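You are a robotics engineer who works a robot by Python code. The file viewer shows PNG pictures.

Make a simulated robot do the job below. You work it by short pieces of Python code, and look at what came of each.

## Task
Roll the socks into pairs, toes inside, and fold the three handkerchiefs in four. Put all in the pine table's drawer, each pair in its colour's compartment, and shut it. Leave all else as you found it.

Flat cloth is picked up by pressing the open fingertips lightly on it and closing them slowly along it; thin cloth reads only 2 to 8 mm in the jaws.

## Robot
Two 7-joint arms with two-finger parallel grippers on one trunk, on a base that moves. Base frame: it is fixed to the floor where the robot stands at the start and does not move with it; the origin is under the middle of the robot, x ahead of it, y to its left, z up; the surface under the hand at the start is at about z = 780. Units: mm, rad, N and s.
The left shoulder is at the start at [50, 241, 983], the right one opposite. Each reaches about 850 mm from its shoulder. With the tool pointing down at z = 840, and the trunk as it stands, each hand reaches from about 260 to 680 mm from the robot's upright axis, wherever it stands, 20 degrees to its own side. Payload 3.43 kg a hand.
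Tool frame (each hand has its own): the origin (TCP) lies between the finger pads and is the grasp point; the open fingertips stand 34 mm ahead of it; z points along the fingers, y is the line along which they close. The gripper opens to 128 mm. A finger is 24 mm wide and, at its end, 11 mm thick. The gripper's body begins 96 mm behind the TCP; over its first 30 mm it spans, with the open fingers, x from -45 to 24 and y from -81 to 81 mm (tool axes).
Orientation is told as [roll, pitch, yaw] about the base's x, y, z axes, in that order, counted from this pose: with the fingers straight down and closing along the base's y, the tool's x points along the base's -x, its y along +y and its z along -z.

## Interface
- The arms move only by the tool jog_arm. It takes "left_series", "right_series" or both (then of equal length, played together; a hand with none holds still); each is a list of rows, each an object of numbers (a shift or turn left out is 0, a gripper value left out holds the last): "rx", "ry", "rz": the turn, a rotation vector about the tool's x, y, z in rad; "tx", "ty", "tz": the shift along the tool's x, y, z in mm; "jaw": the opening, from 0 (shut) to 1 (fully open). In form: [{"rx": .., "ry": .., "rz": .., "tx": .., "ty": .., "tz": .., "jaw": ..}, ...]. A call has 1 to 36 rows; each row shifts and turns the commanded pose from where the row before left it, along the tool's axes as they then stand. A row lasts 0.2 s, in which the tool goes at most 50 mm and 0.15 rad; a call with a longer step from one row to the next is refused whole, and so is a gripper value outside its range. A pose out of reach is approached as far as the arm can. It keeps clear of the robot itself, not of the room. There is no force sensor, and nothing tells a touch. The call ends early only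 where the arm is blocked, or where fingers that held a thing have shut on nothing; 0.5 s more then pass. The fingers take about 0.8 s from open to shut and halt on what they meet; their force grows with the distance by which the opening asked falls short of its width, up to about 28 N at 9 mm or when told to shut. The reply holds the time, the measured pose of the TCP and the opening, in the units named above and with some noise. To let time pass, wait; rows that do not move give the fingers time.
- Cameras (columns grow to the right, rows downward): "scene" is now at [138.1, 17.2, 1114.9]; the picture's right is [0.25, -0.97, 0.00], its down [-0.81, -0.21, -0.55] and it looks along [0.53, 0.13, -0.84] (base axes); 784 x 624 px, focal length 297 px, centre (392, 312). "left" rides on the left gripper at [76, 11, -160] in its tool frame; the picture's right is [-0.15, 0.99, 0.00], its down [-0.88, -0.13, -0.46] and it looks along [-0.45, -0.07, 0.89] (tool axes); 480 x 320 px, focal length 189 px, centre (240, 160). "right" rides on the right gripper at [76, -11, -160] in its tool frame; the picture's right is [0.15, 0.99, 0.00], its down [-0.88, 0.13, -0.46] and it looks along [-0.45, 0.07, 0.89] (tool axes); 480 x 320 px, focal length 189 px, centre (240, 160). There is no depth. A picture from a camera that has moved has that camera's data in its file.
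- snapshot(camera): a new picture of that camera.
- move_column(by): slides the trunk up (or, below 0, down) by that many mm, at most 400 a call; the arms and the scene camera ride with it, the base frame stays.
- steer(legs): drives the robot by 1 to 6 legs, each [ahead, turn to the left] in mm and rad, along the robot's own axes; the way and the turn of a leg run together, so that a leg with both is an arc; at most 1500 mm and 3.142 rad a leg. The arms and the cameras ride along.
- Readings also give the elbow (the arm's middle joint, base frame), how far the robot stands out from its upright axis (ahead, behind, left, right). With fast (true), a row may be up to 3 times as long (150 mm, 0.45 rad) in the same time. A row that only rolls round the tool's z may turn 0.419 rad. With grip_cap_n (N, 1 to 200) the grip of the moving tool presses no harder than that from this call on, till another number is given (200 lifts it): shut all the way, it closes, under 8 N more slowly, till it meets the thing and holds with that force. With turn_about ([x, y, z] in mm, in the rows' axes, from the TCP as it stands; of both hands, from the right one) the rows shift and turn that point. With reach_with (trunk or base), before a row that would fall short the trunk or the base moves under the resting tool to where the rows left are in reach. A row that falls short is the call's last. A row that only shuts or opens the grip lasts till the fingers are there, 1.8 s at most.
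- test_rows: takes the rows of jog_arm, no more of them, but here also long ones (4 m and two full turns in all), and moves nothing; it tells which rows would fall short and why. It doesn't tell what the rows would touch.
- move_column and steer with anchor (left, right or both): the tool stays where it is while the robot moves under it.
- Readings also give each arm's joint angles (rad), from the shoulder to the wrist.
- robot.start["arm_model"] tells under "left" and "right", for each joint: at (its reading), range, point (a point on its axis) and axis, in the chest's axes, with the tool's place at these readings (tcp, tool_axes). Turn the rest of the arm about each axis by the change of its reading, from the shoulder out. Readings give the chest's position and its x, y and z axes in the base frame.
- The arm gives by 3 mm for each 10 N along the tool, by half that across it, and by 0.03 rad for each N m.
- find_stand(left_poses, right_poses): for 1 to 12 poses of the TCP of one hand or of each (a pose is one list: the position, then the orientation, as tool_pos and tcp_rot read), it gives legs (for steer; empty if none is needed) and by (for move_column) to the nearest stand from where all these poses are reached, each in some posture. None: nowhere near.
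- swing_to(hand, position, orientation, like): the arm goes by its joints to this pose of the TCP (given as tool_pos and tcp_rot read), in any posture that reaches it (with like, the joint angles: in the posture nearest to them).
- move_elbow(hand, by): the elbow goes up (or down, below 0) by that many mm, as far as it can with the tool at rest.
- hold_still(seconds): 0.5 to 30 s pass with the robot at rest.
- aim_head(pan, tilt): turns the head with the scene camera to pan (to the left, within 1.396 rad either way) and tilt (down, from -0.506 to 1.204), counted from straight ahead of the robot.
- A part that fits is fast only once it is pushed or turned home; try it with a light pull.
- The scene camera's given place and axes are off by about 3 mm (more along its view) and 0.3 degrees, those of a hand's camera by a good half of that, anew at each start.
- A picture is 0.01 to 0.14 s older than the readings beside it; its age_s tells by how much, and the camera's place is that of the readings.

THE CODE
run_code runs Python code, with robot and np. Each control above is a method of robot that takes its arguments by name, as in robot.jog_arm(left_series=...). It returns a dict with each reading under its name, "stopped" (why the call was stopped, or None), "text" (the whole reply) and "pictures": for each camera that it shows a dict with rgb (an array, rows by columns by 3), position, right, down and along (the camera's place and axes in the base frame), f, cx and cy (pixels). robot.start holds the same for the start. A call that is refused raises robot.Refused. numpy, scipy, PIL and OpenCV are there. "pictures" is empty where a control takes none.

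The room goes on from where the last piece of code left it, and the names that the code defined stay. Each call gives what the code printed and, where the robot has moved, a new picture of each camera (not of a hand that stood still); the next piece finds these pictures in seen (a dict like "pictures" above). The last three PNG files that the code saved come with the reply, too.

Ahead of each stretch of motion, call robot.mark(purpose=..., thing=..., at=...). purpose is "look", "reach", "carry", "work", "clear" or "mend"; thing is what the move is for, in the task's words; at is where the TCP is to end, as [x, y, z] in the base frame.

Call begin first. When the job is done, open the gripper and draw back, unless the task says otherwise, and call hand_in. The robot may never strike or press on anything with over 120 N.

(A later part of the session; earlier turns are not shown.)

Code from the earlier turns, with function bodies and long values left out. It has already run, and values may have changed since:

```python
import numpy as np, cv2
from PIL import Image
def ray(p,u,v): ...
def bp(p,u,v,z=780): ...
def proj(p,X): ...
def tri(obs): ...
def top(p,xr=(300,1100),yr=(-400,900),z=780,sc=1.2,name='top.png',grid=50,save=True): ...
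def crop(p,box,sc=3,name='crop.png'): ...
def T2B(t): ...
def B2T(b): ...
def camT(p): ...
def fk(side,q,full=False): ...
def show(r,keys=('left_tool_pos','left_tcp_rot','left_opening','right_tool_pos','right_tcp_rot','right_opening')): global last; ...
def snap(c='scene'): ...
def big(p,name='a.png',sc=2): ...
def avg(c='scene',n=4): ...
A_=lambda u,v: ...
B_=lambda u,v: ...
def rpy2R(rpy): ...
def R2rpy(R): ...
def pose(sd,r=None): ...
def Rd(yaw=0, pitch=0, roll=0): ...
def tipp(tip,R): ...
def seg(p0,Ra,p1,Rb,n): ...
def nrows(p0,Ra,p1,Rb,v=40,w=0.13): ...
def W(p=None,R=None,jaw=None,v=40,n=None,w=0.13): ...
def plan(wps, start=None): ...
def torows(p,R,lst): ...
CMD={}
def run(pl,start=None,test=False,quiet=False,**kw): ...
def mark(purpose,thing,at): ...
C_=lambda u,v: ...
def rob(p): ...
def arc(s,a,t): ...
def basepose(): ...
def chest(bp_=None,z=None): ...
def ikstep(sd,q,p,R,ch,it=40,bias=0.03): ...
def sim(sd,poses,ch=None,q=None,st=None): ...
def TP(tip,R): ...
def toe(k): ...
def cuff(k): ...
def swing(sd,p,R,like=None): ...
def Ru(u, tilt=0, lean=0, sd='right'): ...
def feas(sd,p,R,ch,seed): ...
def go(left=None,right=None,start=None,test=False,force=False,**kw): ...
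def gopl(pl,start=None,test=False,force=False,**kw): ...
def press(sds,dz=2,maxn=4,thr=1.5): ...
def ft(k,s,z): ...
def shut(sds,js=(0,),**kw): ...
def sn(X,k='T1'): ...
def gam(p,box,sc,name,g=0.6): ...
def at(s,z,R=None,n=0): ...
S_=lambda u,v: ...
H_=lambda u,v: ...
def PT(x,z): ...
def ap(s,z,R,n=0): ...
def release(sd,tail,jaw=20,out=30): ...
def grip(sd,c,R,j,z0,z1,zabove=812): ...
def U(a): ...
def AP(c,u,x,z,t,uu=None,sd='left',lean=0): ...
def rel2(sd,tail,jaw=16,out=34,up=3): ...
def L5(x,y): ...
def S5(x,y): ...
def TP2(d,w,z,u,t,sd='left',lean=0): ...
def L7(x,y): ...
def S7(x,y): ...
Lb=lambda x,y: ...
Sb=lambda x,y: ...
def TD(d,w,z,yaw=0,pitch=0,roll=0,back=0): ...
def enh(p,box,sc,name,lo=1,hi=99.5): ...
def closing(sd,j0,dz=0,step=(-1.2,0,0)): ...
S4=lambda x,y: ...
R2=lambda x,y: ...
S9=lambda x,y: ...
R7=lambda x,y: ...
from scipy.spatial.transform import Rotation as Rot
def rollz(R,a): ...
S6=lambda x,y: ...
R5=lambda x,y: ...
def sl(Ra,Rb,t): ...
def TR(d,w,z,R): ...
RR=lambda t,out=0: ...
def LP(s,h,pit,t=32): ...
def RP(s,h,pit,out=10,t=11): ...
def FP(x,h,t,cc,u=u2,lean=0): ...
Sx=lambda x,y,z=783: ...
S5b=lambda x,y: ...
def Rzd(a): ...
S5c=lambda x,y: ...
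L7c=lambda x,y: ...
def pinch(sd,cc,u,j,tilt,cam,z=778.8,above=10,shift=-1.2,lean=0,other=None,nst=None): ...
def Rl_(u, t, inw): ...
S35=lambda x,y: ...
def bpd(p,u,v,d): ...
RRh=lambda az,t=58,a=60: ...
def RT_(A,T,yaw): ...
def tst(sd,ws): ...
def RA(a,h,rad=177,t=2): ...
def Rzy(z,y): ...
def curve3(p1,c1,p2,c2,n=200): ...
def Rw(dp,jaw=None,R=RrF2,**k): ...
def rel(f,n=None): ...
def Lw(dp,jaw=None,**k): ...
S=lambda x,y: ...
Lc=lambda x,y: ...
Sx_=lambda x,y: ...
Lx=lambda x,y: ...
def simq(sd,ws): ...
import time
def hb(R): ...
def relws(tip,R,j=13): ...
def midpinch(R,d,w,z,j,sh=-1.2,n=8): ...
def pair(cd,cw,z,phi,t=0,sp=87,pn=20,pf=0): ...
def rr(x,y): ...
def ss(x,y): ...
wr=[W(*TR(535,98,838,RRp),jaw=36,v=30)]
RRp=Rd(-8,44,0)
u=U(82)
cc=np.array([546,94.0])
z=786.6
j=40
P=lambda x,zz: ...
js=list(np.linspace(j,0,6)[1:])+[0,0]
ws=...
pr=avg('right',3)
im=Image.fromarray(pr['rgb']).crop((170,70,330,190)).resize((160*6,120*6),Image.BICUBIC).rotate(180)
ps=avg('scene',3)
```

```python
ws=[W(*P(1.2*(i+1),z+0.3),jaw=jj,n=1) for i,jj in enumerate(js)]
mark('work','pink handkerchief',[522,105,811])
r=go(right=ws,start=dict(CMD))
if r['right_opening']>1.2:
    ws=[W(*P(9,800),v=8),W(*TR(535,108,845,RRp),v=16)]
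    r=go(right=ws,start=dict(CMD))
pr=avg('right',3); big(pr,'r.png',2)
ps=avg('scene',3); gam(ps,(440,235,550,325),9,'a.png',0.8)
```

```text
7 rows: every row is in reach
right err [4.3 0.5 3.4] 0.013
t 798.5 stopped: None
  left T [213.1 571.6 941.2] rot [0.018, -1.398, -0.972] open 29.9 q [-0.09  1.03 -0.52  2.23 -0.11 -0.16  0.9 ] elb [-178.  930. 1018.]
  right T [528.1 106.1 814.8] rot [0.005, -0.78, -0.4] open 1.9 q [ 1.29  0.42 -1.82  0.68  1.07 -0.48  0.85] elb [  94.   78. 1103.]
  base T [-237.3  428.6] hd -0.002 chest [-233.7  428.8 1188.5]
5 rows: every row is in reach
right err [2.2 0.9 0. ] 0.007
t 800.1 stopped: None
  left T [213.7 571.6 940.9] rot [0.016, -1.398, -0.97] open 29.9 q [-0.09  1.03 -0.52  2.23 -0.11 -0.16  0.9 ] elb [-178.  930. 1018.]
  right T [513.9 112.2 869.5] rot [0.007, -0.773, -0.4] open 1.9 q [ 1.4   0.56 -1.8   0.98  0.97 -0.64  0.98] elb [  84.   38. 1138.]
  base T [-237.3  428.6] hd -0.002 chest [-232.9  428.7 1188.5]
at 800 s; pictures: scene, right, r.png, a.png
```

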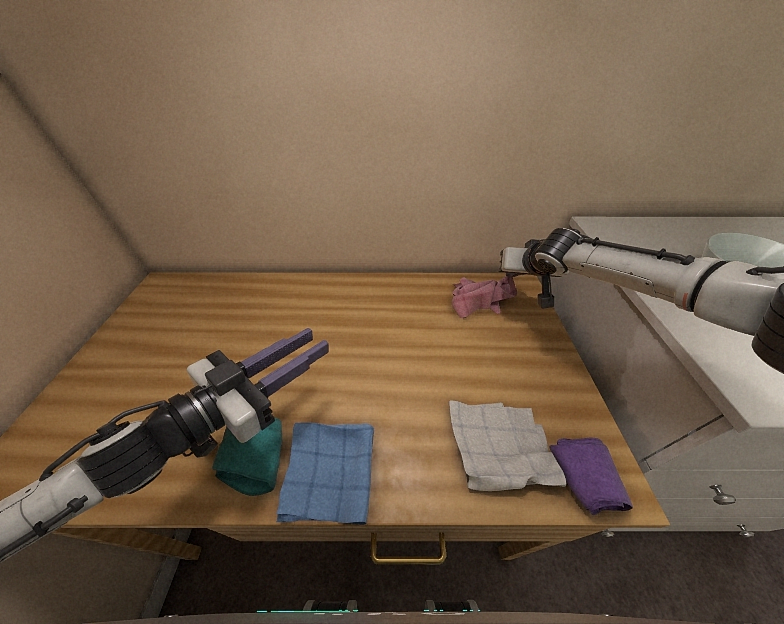

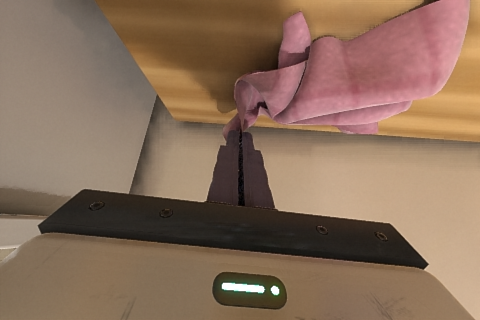

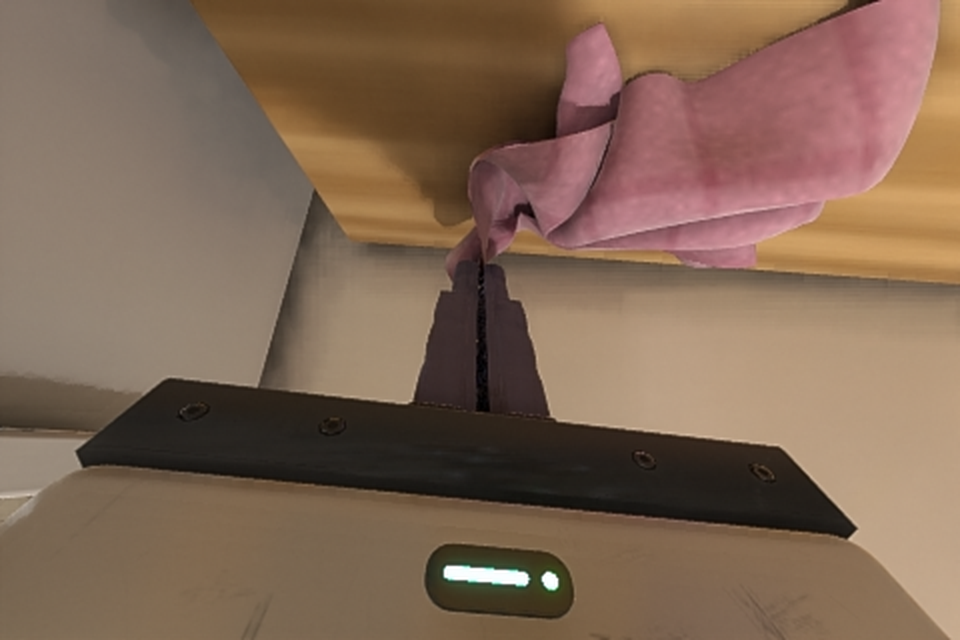

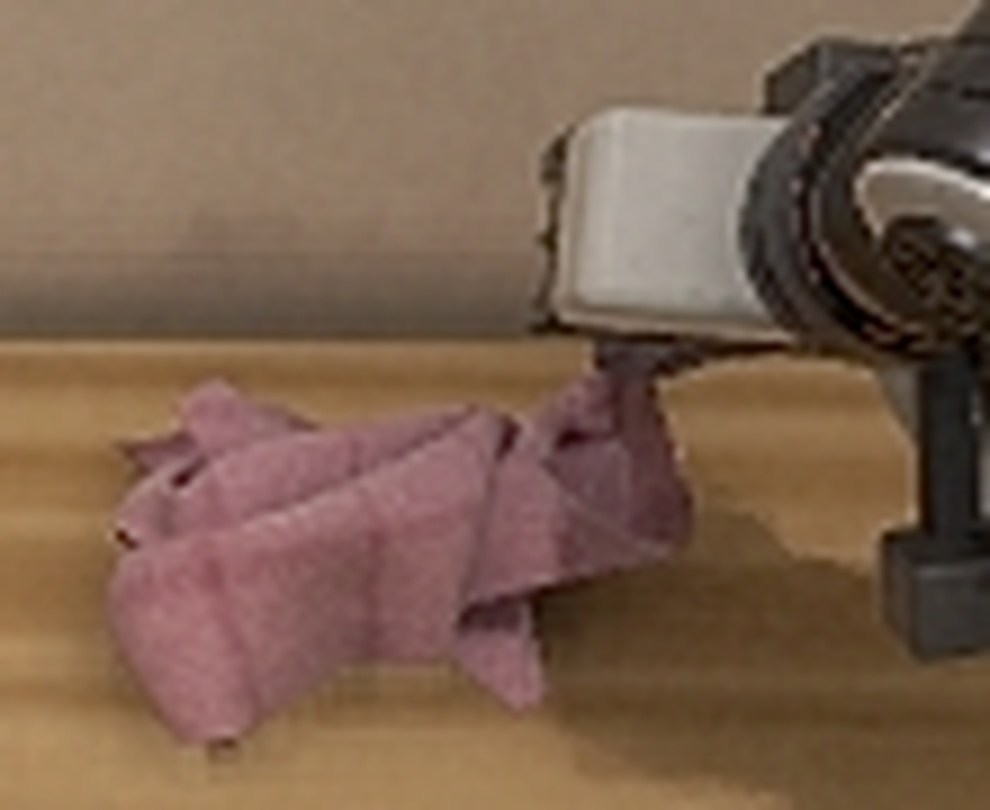

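```python
RH=RT_(80,58,80)
wr=[W(*TR(500,150,950,sl(RRp,RH,0.15)),v=35),W(*TR(440,240,1080,sl(RRp,RH,0.45)),v=35),W(*TR(370,340,1170,sl(RRp,RH,0.8)),v=30),W(*TR(335,390,1192,RH),v=20)]
r=go(right=wr,start=dict(CMD),test=True); print(r['text']); print(simq('right',wr))
if 'short' not in r['text']:
    mark('carry','pink handkerchief',[330,362,1210])
    r=go(right=wr,start=dict(CMD)); time.sleep(1.8)
    ps=avg('scene',3); gam(ps,(340,120,480,360),4,'a.png',0.8)
    pl=avg('left',3); Image.fromarray(pl['rgb']).resize((960,640),Image.BICUBIC).rotate(180).save('l.png')
```

```text
17 rows: every row is in reach
every row is in reach
[ 1.67296311  0.68369078 -1.25051281  1.35190707  2.21620836 -1.17260502
 -0.719902  ]
17 rows: every row is in reach
right err [-0.2  0.9 -0.4] 0.009
t 804.0 stopped: None
  left T [213.7 571.6 940.8] rot [0.016, -1.398, -0.97] open 29.9 q [-0.09  1.02 -0.52  2.23 -0.12 -0.16  0.9 ] elb [-178.  930. 1019.]
  right T [ 329.8  362.5 1209.6] rot [-0.009, -1.014, 1.155] open 1.9 q [ 1.7   0.68 -1.29  1.35  2.25 -1.16 -0.75] elb [  65.    6. 1226.]
  base T [-237.3  428.6] hd -0.002 chest [-232.9  428.7 1188.9]
at 806 s; pictures: scene, right, a.png, l.png
```

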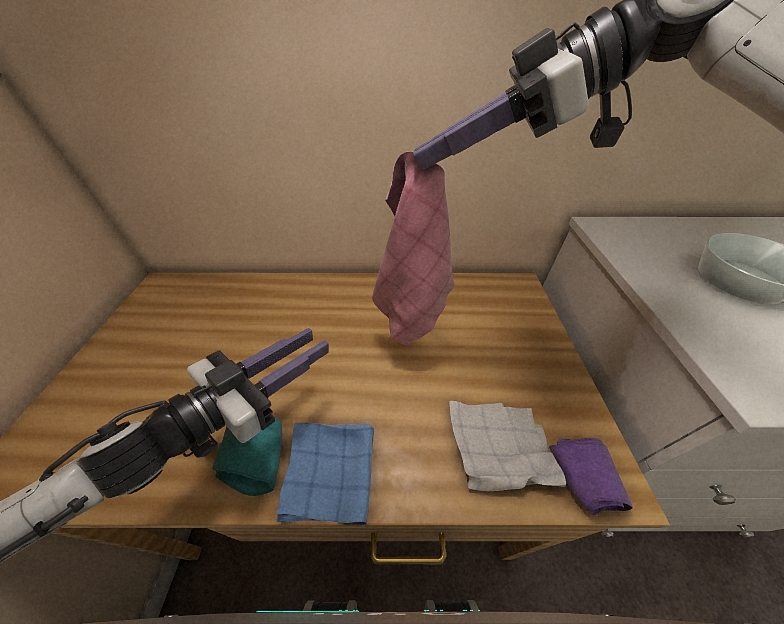

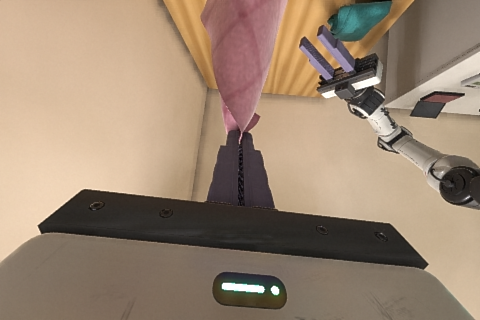

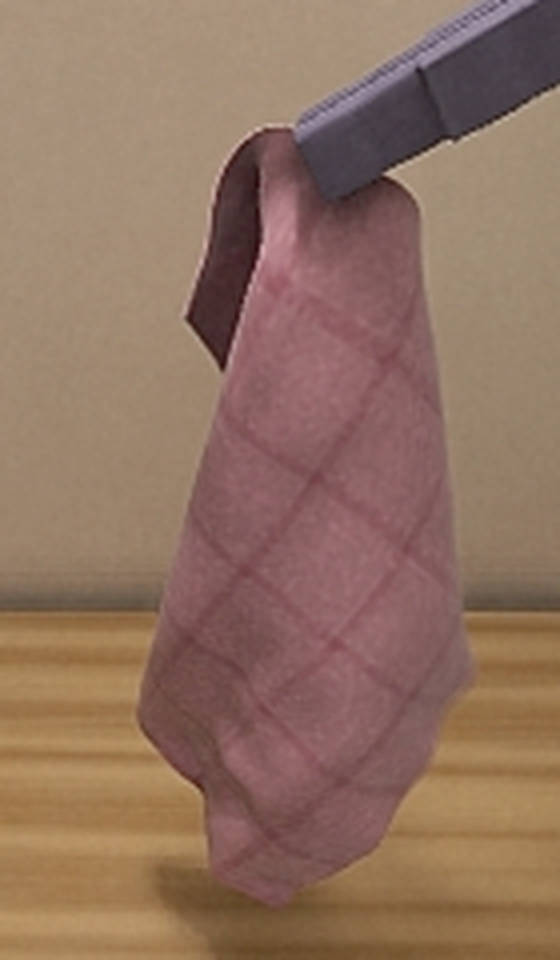

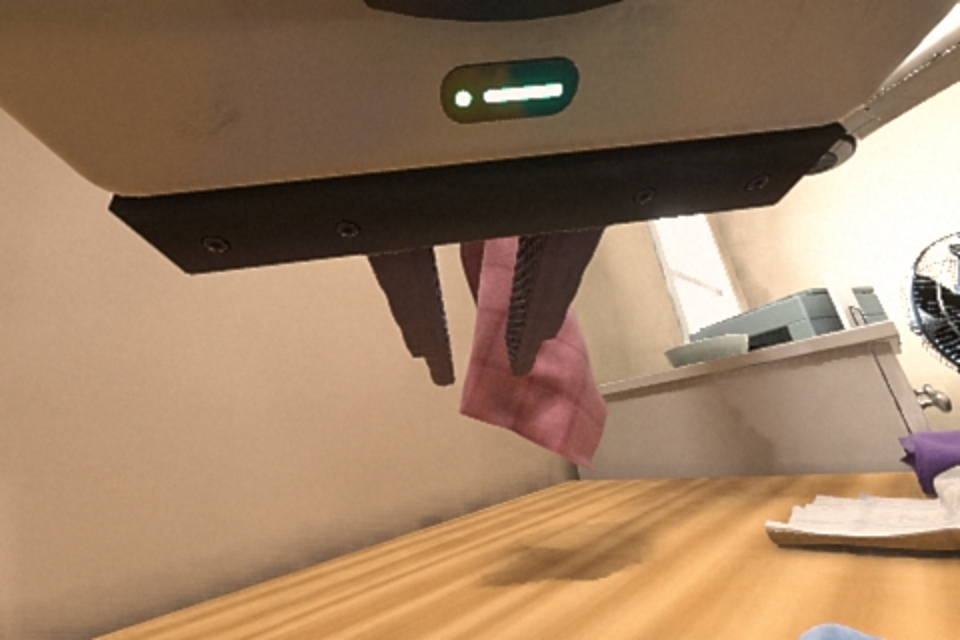

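```python
ps=avg('scene',6); pl=avg('left',5); pr=avg('right',5)
gam(ps,(370,140,460,230),10,'a.png',0.6)
gam(pr,(190,0,300,160),6,'r.png',0.8)
im=Image.fromarray(pl['rgb']).crop((160,70,280,210)).resize((120*7,140*7),Image.BICUBIC).rotate(180); im.save('l.png')
print(ps['position'],pl['position'],pr['position'])
```

```text
[ -82.3236536   428.01406058 1335.6       ] [ 91.64848421 690.71485096 894.1       ] [ 310.50138495  186.32471641 1230.4       ]
at 810 s; pictures: a.png, r.png, l.png
```

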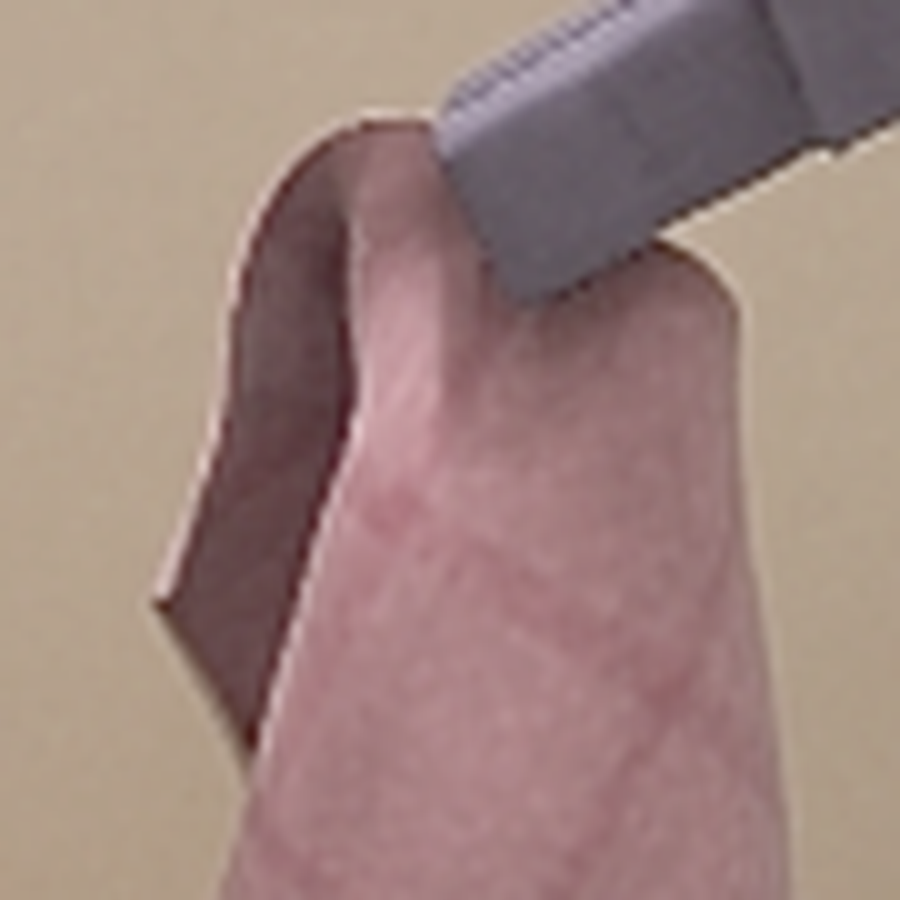

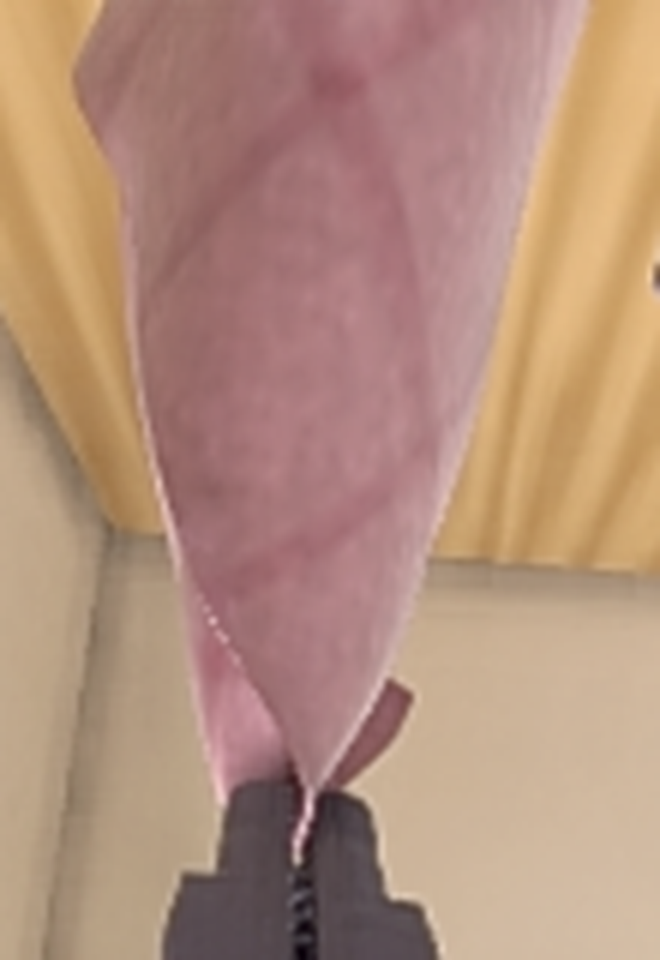

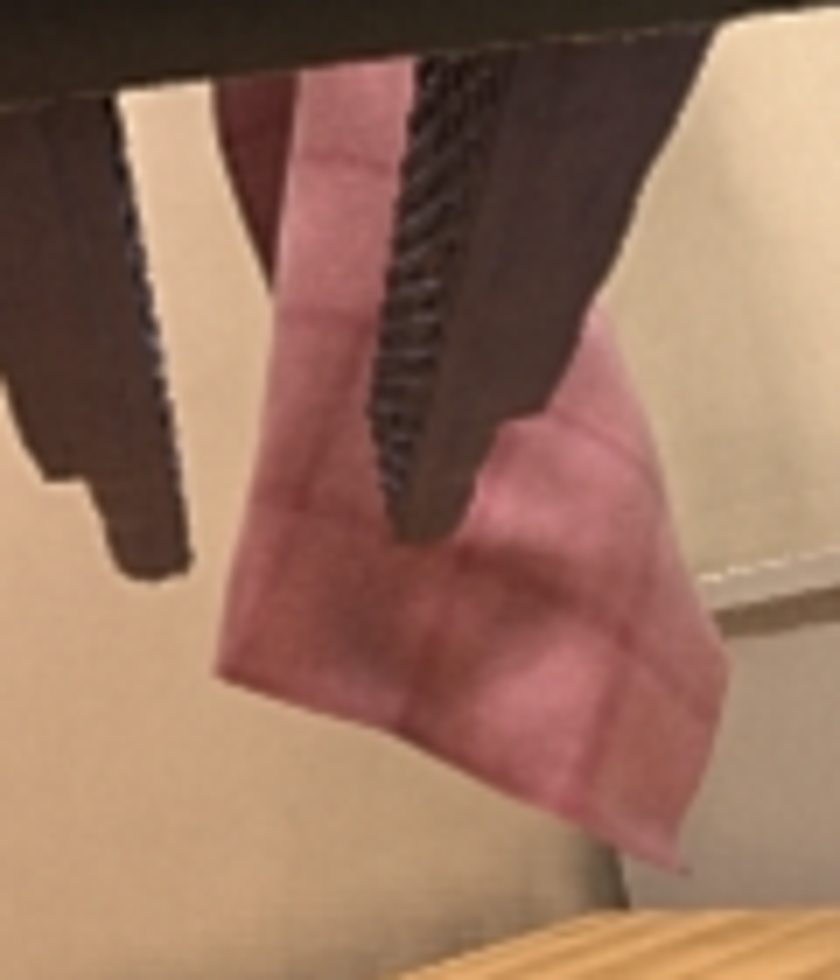

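```python
sC0=(385.0,199.7)
for q in [(390,678),(413,695),(222,800),(200,590)]:
    print(q,tri([(ps,*sC0),(pr,190+q[0]/6-.5,q[1]/6-.5)]))
def ll(x,y): return (280-x/7-.5,210-y/7-.5)
for a,b in [((218,675),(373.5,299)),((688,873),(408.5,346)),((688,873),(393,339)),((728,660),(393,339)),((728,660),(408.5,346)),((218,675),(390,317))]:
    print(a,b,tri([(pl,*ll(*a)),(ps,*b)]))
gam(ps,(360,230,470,360),7,'a.png',0.6)
```

```text
(390, 678) (array([ 324.91384274,  435.63358211, 1143.29176757]), [array([0.4, 1.2]), array([-0.6,  1.1])])
(413, 695) (array([ 319.15811631,  435.62263399, 1146.36141635]), [array([0.3, 1. ]), array([-0.5,  0.9])])
(222, 800) (array([ 351.41646712,  438.92963867, 1154.45815033]), [array([ -1.8, -14.5]), array([  7.4, -12.4])])
(200, 590) (array([ 370.71409722,  437.11707413, 1124.05960437]), [array([-0.1, -0.2]), array([ 0.1, -0.3])])
(218, 675) (373.5, 299) (array([365.24912742, 464.8598761 , 914.97824625]), [array([-0.4, -0.2]), array([-0.3, -0.3])])
(688, 873) (408.5, 346) (array([288.7031817 , 392.08758902, 852.44592636]), [array([0.8, 0.4]), array([0.3, 0.7])])
(688, 873) (393, 339) (array([283.52593985, 418.81347585, 862.95253029]), [array([8.5, 4.5]), array([2.8, 6.5])])
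(728, 660) (393, 339) (array([255.80281763, 420.65085327, 904.17521855]), [array([6. , 2.7]), array([2.2, 4.7])])
(728, 660) (408.5, 346) (array([258.10439906, 396.86708243, 897.79160626]), [array([-1.5, -0.6]), array([-0.6, -1.2])])
(218, 675) (390, 317) (array([350.94209991, 448.26005696, 902.39061405]), [array([-13.4,  -5.5]), array([-8.7, -9.2])])
at 810 s; pictures: a.png
```

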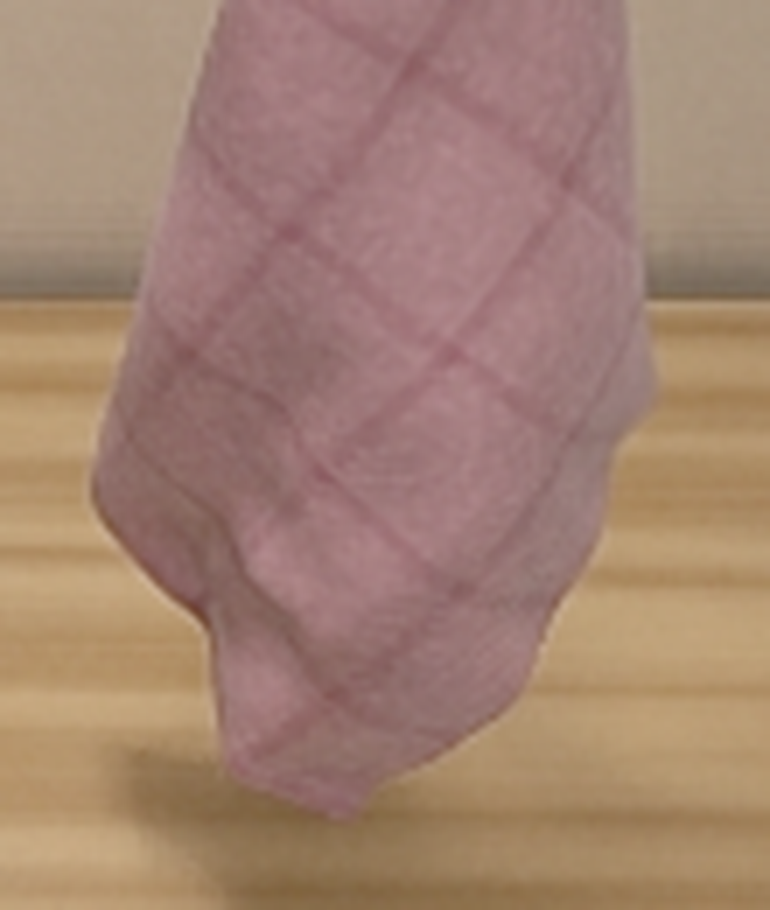

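```python
RH2=RT_(80,22,80); RLa=RT_(-50,68,-50)
wr=[W(*TR(310,385,1170,RH2),v=12,w=0.08)]
wl=[W(*TR(255,520,1135,RLa),jaw=26,v=30)]
r=go(left=wl,right=wr,start=dict(CMD),test=True); print(r['text']); print(simq('right',wr),simq('left',wl))
if 'short' not in r['text']:
    mark('reach','pink handkerchief',[235,544,1148])
    r=go(left=wl,right=wr,start=dict(CMD)); time.sleep(1.8)
    ps=avg('scene',4); gam(ps,(350,140,470,260),8,'a.png',0.6)
    pl=avg('left',4); Image.fromarray(pl['rgb']).crop((140,20,340,210)).resize((200*5,190*5),Image.BICUBIC).rotate(180).save('l.png')
    pr=avg('right',4); gam(pr,(170,20,310,180),6,'r.png',0.8)
```

```text
8 rows: every row is in reach
every row is in reach
[ 1.99164663  0.36558503 -1.50985783  1.12107556  2.05442192 -1.59867364
 -0.54050572] [ 1.29789526  1.23663899 -1.0820971   2.3076329   1.36557437 -0.64079461
  0.31033959]
8 rows: every row is in reach
left err [-0.6 -0.1  0.3] 0.003
right err [-0.3 -0.2 -0.6] 0.008
t 811.9 stopped: None
  left T [ 234.1  544.  1148. ] rot [0.003, -1.187, -1.129] open 26.0 q [ 1.24  1.23 -1.02  2.31  1.35 -0.66  0.31] elb [ -65.  956. 1160.]
  right T [ 307.5  372.2 1200.9] rot [-0.007, -0.386, 1.147] open 1.9 q [ 2.    0.37 -1.52  1.13  2.06 -1.59 -0.55] elb [  85.   94. 1312.]
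  base T [-237.3  428.6] hd -0.002 chest [-233.   428.5 1189.3]
at 814 s; pictures: scene, right, left, a.png, l.png, r.png
```

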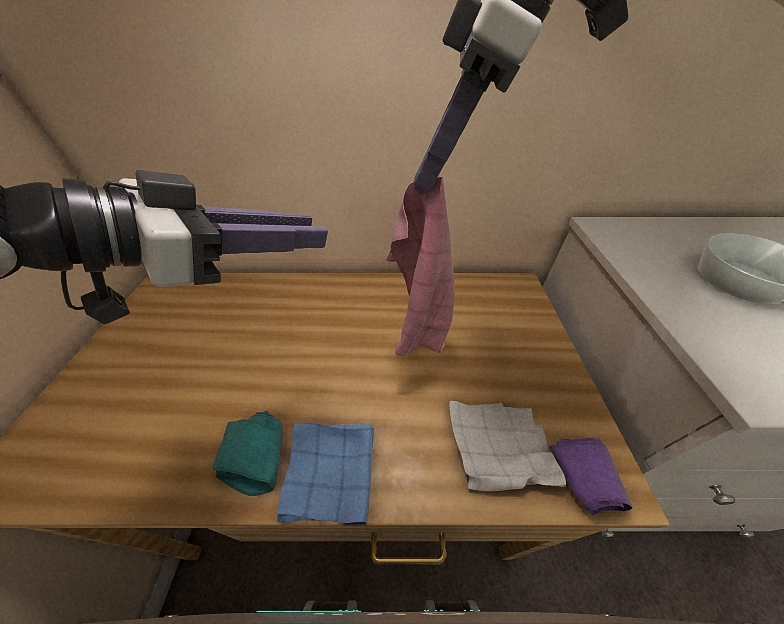

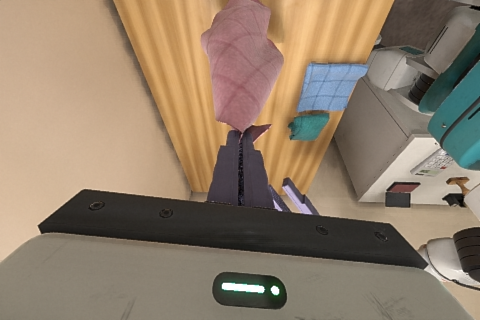

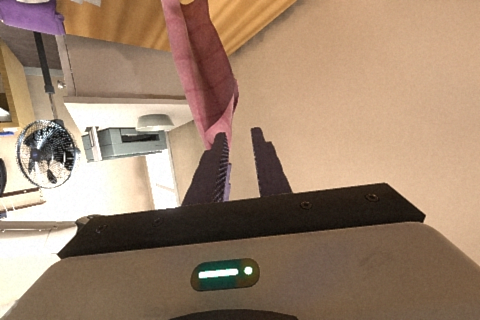

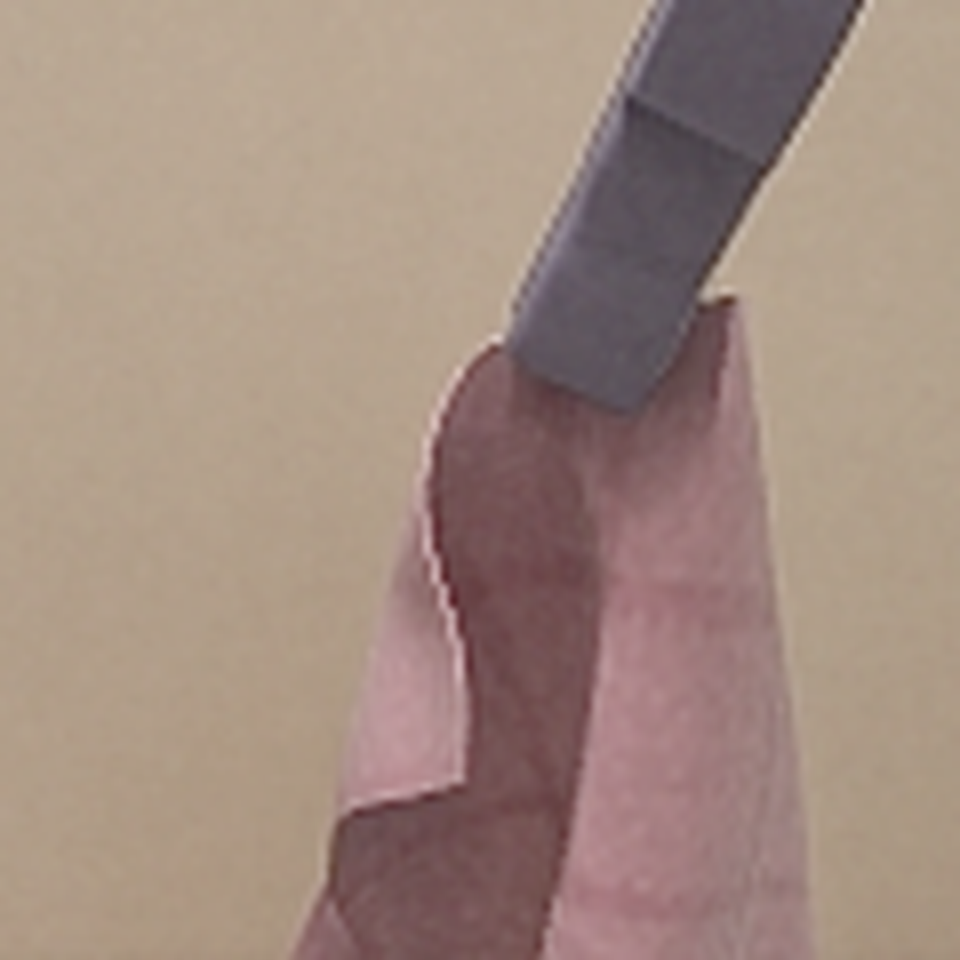

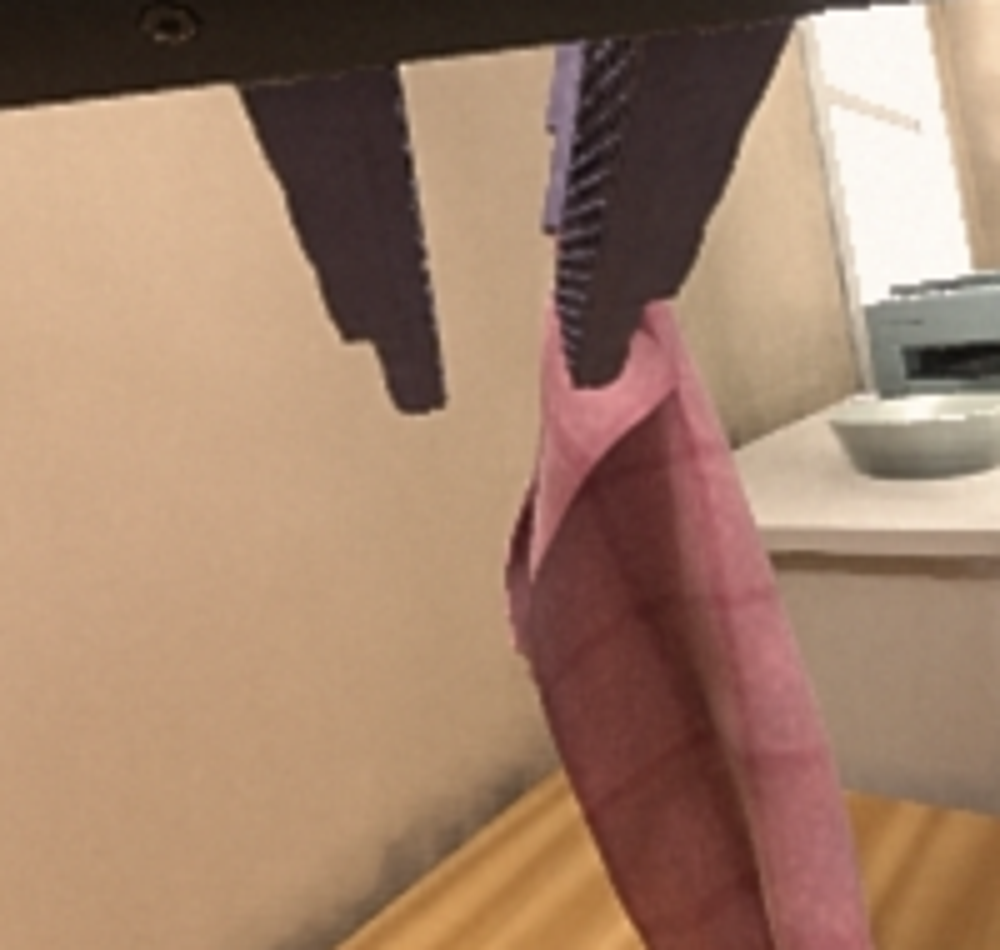

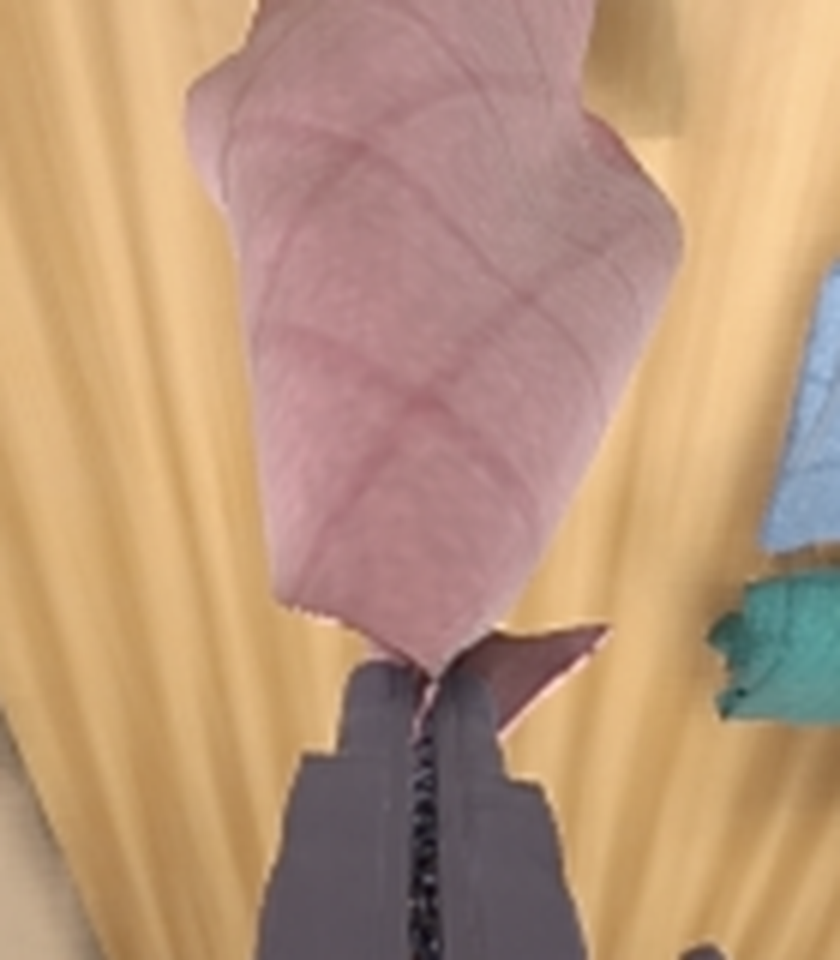

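```python
S=lambda x,y:(350+x/8-.5,140+y/8-.5); Rr=lambda x,y:(170+x/6-.5,20+y/6-.5); Ll=lambda x,y:(340-x/5-.5,210-y/5-.5)
print(tri([(ps,*S(467,780)),(pr,*Rr(610,627)),(pl,*Ll(675,392))]))
print(tri([(ps,*S(467,780)),(pr,*Rr(610,627))]))
print('upper hem'); print(np.round(curve3(ps,[S(467,780),S(468,700),S(455,630),S(432,550),S(428,480),S(445,400),S(470,360),S(500,345)],pr,[Rr(610,627),Rr(580,660),Rr(540,695),Rr(500,740),Rr(470,770)])))
print('lower hem'); print(np.round(curve3(ps,[S(467,780),S(420,795),S(380,806),S(345,815),S(332,850),S(328,890)],pl,[Ll(675,392),Ll(630,428),Ll(590,470),Ll(560,520),Ll(533,580),Ll(528,650)])))
```

```text
(array([ 273.33049309,  405.24216313, 1112.45076041]), [array([-0.5,  2.9]), array([-2.1, -0.1]), array([-0.3,  2.2])])
(array([ 271.53150544,  403.65509881, 1116.85723687]), [array([0.9, 0.8]), array([-0.5,  1.1])])
upper hem
(407.9, 237.0) [ 273.   404.8 1117.1] 0.04
(408.0, 227.0) [ 280.2  404.7 1128.2] 0.06
(406.4, 218.2) [ 288.   406.9 1136.8] 0.06
(403.5, 208.2) [ 296.5  410.8 1146.8] 0.05
(403.0, 199.5) [ 301.4  410.7 1155.6] 2.14
(405.1, 189.5) [ 302.4  405.7 1165.5] 8.34
(408.2, 184.5) [ 302.5  401.2 1171.2] 10.1
(412.0, 182.6) [ 302.1  397.  1174.4] 8.98
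[[ 273.  405. 1117.]
 [ 280.  405. 1128.]
 [ 288.  407. 1137.]
 [ 297.  411. 1147.]
 [ 301.  411. 1156.]
 [ 302.  406. 1166.]
 [ 302.  401. 1171.]
 [ 302.  397. 1174.]]
lower hem
(407.9, 237.0) [ 296.4  402.7 1099.7] 3.4
(402.0, 238.9) [ 291.   411.5 1100.6] 2.83
(397.0, 240.2) [ 286.6  418.8 1101.4] 2.54
(392.6, 241.4) [ 282.8  425.2 1102.1] 2.35
(391.0, 245.8) [ 299.2  427.8 1086.1] 0.04
(390.5, 250.8) [ 315.6  428.6 1066.1] 0.06
[[ 296.  403. 1100.]
 [ 291.  411. 1101.]
 [ 287.  419. 1101.]
 [ 283.  425. 1102.]
 [ 299.  428. 1086.]
 [ 316.  429. 1066.]]
at 814 s; pictures: none, as the robot has not moved
```

```python
def Rz(a): return Rot.from_euler('z',a,degrees=True).as_matrix()
def un(v): v=np.array(v,float); return v/np.linalg.norm(v)
def cornerR(hu,hl,a):
    # fingers along the inward diagonal turned a deg toward hem hl; -x toward hem hu
    hu=un(hu); hl=un(hl); dg=un(hu+hl); e=un(hl-hu)
    z=np.cos(np.radians(a))*dg+np.sin(np.radians(a))*e
    x=-np.sin(np.radians(a))*dg+np.cos(np.radians(a))*e
    return np.c_[x,np.cross(z,x),z],dg
T0=np.array([310,385,1170.]); T1=np.array([315,400,1175.]); Q=Rz(-55)
C0=T1+Q@(np.array([272,404,1115.])-T0); hu=Q@[25,7,32]; hl=Q@[27,24,-27]
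RLg,dg=cornerR(hu,hl,30); print(C0,dg,RLg.round(2))
RH3=Q@RH2
pre=C0+dg*12-RLg[:,2]*55
wr=[W(*TR(*T1,RH3),v=12,w=0.1)]; wl=[W(*TR(*pre,RLg),jaw=28,v=12)]
r=go(left=wl,right=wr,start=dict(CMD),test=True); print(r['text']); print(simq('right',wr),simq('left',wl))
```

```text
[ 308.76798426  442.02572997 1120.        ] [ 0.90060906 -0.41581039  0.126511  ] [[-0.27  0.38  0.88]
 [ 0.34  0.9  -0.28]
 [-0.9   0.22 -0.37]]
10 rows: every row is in reach
every row is in reach
[ 2.16976629  0.31458715 -1.68095056  1.35815046  1.89009605 -1.45258386
  0.61892348] [ 1.44416569  0.54142426 -1.22907011  2.38571891  0.50789275 -1.6354972
  1.06734533]
at 814 s; pictures: scene
```

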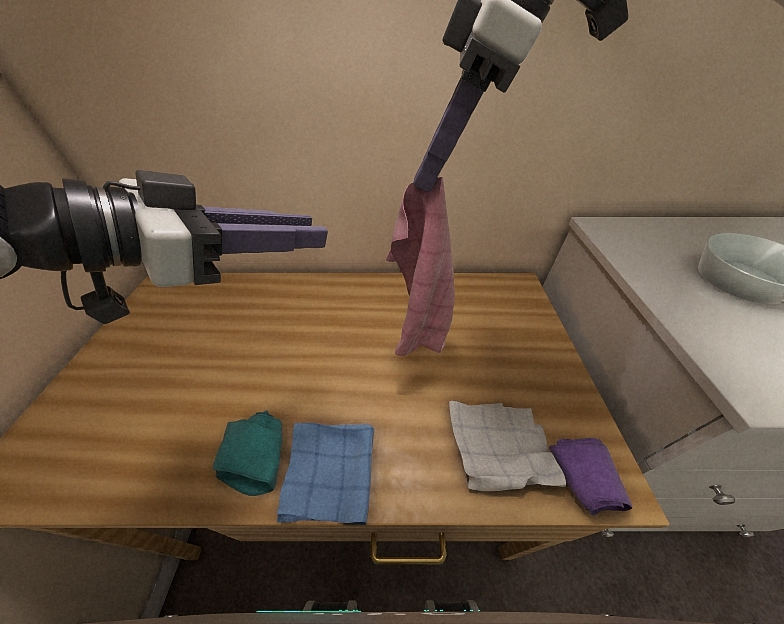

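```python
Q=Rz(-72)
C0=T1+Q@(np.array([272,404,1115.])-T0); hu=Q@[25,7,32]; hl=Q@[27,24,-27]
RLg,dg=cornerR(hu,hl,30); print(C0,dg,RLg.round(2))
RH3=Q@RH2
pre=C0+dg*12-RLg[:,2]*58
wr=[W(*TR(*T1,RH3),v=12,w=0.11)]; wl=[W(*TR(*pre,RLg),jaw=28,v=12)]
mark('reach','pink handkerchief',tipp(pre,RLg))
r=go(left=wl,right=wr,start=dict(CMD)); time.sleep(1.8)
ps=avg('scene',4); gam(ps,(330,140,450,260),8,'a.png',0.6)
pl=avg('left',4); Image.fromarray(pl['rgb']).crop((170,50,310,190)).resize((140*7,140*7),Image.BICUBIC).rotate(180).save('l.png')
pr=avg('right',4); gam(pr,(190,70,330,190),7,'r.png',0.8)
```

```text
[ 321.32742802  442.01147051 1120.        ] [ 0.73968554 -0.66095406  0.126511  ] [[-0.16  0.63  0.76]
 [ 0.4   0.75 -0.53]
 [-0.9   0.22 -0.37]]
12 rows: every row is in reach
left err [-0.9  0.3 -0.3] 0.004
right err [-0.5  0.4 -1.2] 0.009
t 816.7 stopped: None
  left T [ 259.3  483.1 1155.6] rot [0.536, -1.124, -1.445] open 29.1 q [ 1.33  0.84 -1.09  2.34  0.75 -1.11  0.7 ] elb [  34.  888. 1145.]
  right T [ 301.9  398.7 1205.3] rot [-0.003, -0.391, -0.11] open 1.9 q [ 2.24  0.24 -1.78  1.35  1.9  -1.46  0.93] elb [  58.  133. 1376.]
  base T [-237.3  428.6] hd -0.002 chest [-232.9  428.7 1188.5]
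at 820 s; pictures: scene, right, left, a.png, l.png, r.png
```

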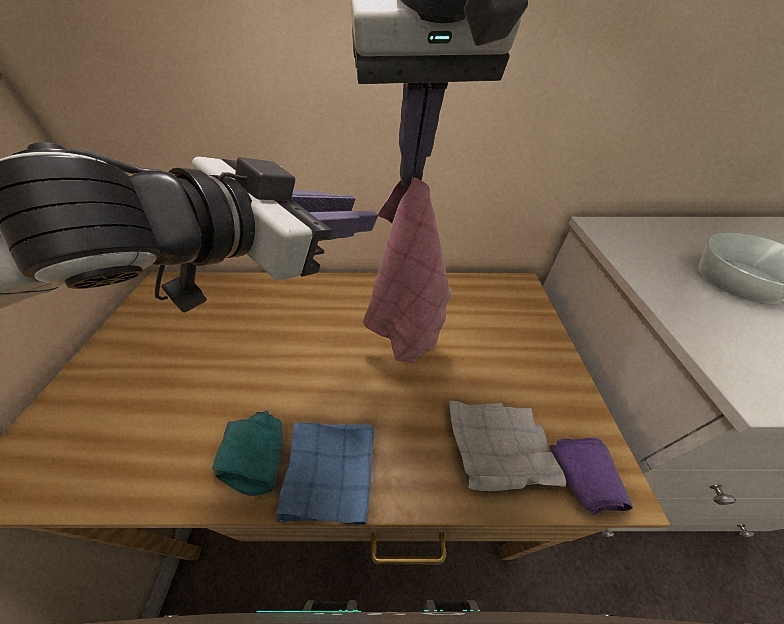

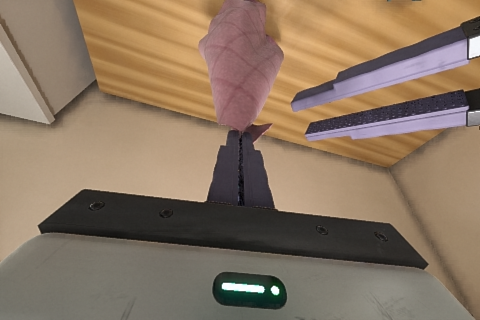

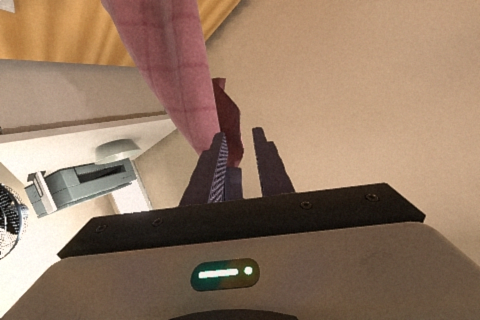

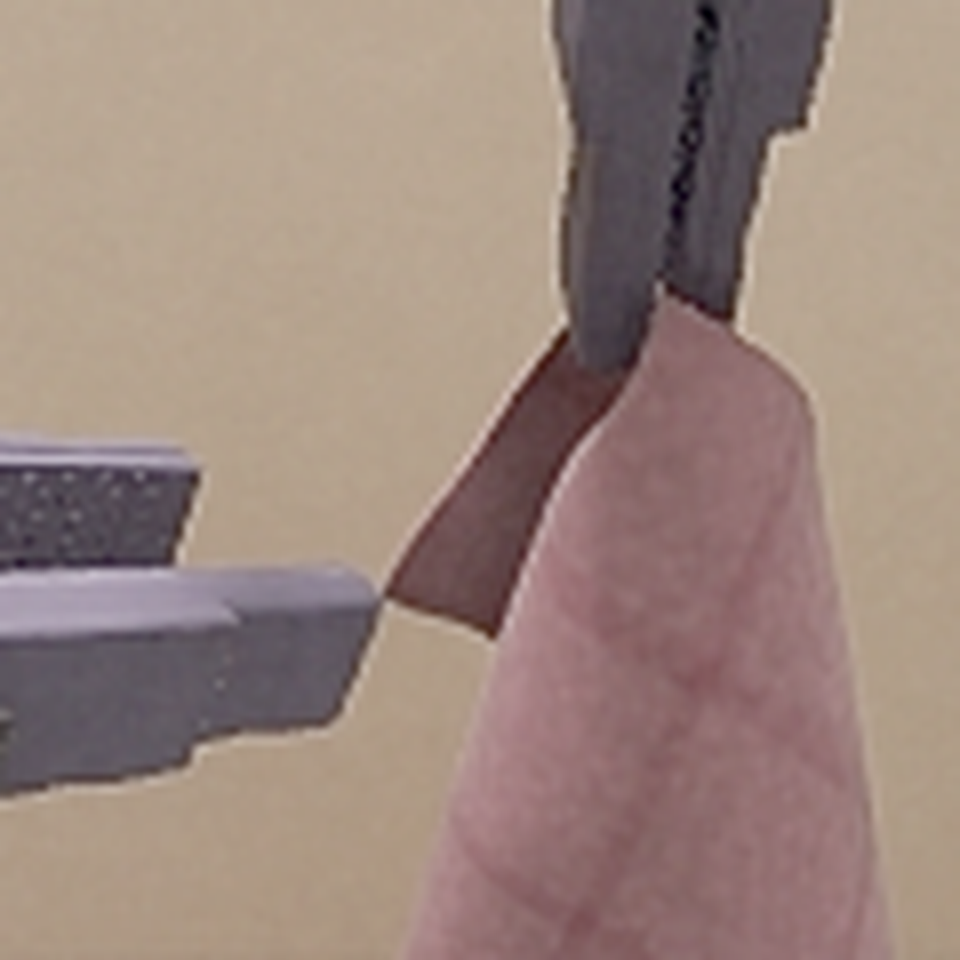

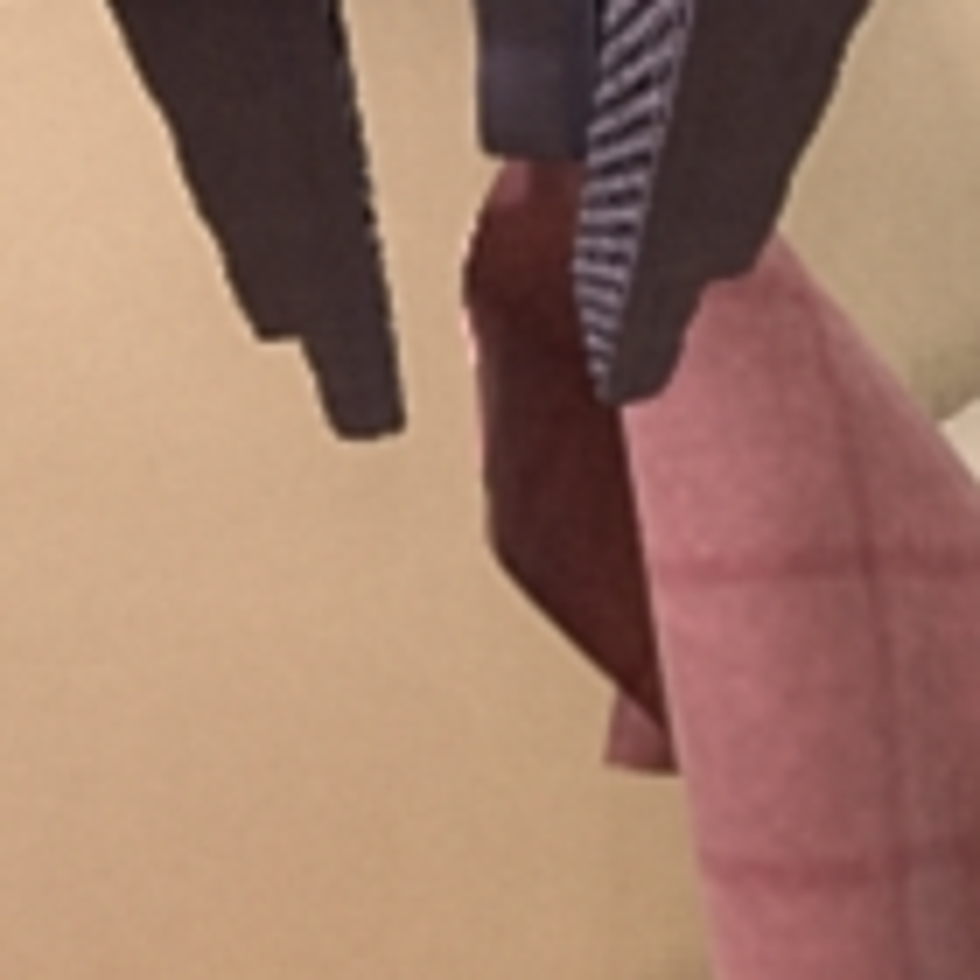

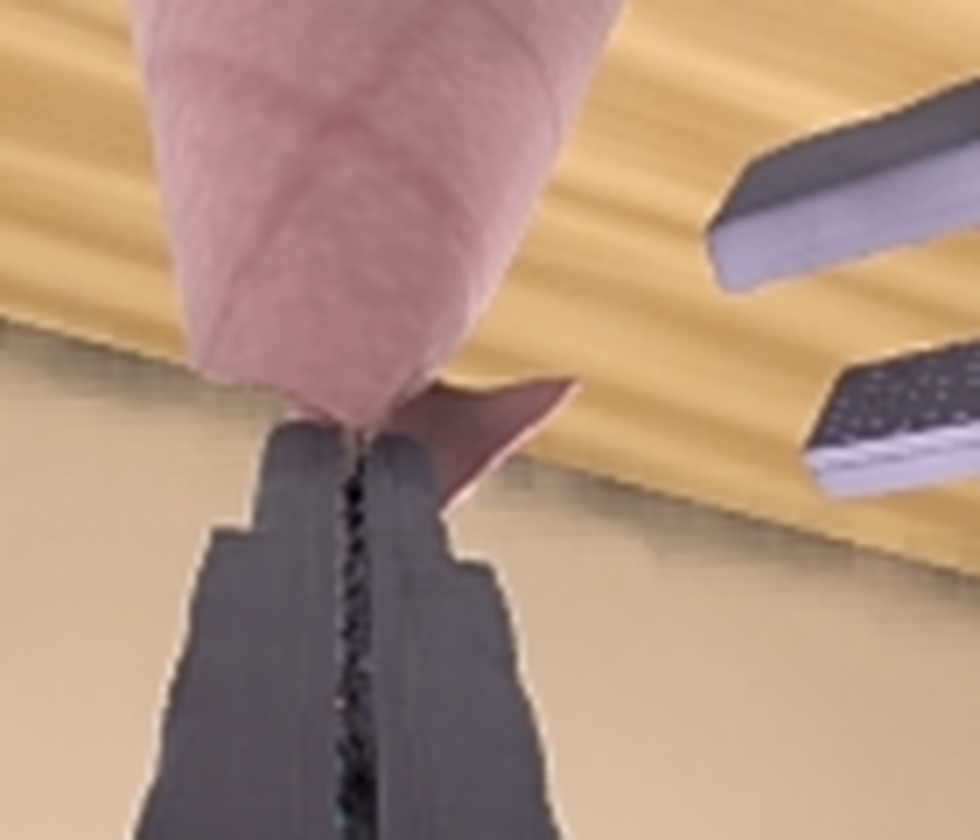

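```python
S=lambda x,y:(330+x/8-.5,140+y/8-.5); Rr=lambda x,y:(190+x/7-.5,70+y/7-.5); Ll=lambda x,y:(310-x/7-.5,190-y/7-.5)
X,e=tri([(ps,*S(384,598)),(pr,*Rr(578,379)),(pl,*Ll(492,550))]); print(X,e)
X2,e=tri([(pr,*Rr(578,379)),(pl,*Ll(492,550))]); print(X2,e)
p,R=pose('left'); tipL=p+34*R[:,2]
print('corner in tool (from tips)',R.T@(X-tipL),R.T@(X2-tipL))
up=curve3(pr,[Rr(550,410),Rr(510,450),Rr(470,490)],pl,[Ll(492,550),Ll(482,450),Ll(475,370),Ll(464,290),Ll(480,210),Ll(510,160)])
lo=curve3(pr,[Rr(530,381),Rr(480,386),Rr(440,384)],pl,[Ll(492,550),Ll(540,610),Ll(600,670),Ll(660,725)])
print(((up-tipL)@R).round(1)); print(((lo-tipL)@R).round(1))
```

```text
[ 328.886216    447.57873182 1110.34073504] [array([0.3, 6.3]), array([-0.7,  1.8]), array([3. , 4.3])]
[ 327.83628933  447.99588278 1104.90792351] [array([-0.3, -1.1]), array([1.2, 0.4])]
corner in tool (from tips) [15.34371566  7.00069504 54.74303879] [20.5796412   5.45666854 55.73946638]
(268.1, 128.1) [ 326.5  441.1 1121.5] 0.05
(262.4, 133.8) [ 330.1  433.9 1132.1] 0.03
(256.6, 139.5) [ 334.1  427.2 1141.5] 0.06
(265.2, 123.9) [ 334.9  440.8 1102.2] 0.44
(258.1, 124.6) [ 343.   432.8 1097.9] 0.04
(252.4, 124.4) [ 349.4  425.9 1092.5] 0.03
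[[  3.    3.1  52.2]
 [-10.    2.3  54.8]
 [-21.8   1.9  57.9]]
[[19.   3.9 65.9]
 [18.4  2.1 78. ]
 [19.4 -0.3 88.6]]
at 820 s; pictures: none, as the robot has not moved
```

```python
tipC=CMD['left'][0]+34*RLg[:,2]
wl=[W(*TR(*(tipC+RLg@[7,4,35]),RLg),jaw=22,v=14),W(*TR(*(tipC+RLg@[7,4,78]),RLg),jaw=20,v=9)]
mark('reach','pink handkerchief',wl[-1]['p'])
r=go(left=wl,start=dict(CMD))
wl=[W(*TR(*(tipC+RLg@[7,4,78+0.7*i]),RLg),jaw=jj,n=1) for i,jj in enumerate([12,4,0,0],1)]
pr=avg('right',2); gam(pr,(190,70,330,190),7,'r.png',0.8)
pl=avg('left',2); Image.fromarray(pl['rgb']).crop((170,50,310,190)).resize((140*7,140*7),Image.BICUBIC).rotate(180).save('l.png')
```

```text
8 rows: every row is in reach
left err [-1.1  0.  -0.5] 0.004
t 822.1 stopped: None
  left T [ 319.8  447.3 1120.8] rot [0.532, -1.124, -1.442] open 19.0 q [ 1.29  0.69 -1.18  2.1   0.62 -1.    0.66] elb [  63.  850. 1125.]
  right T [ 301.7  398.5 1205.8] rot [-0.002, -0.391, -0.108] open 1.9 q [ 2.24  0.24 -1.77  1.35  1.9  -1.46  0.93] elb [  58.  132. 1376.]
  base T [-237.3  428.6] hd -0.002 chest [-233.   428.7 1188.3]
at 822 s; pictures: scene, left, r.png, l.png
```

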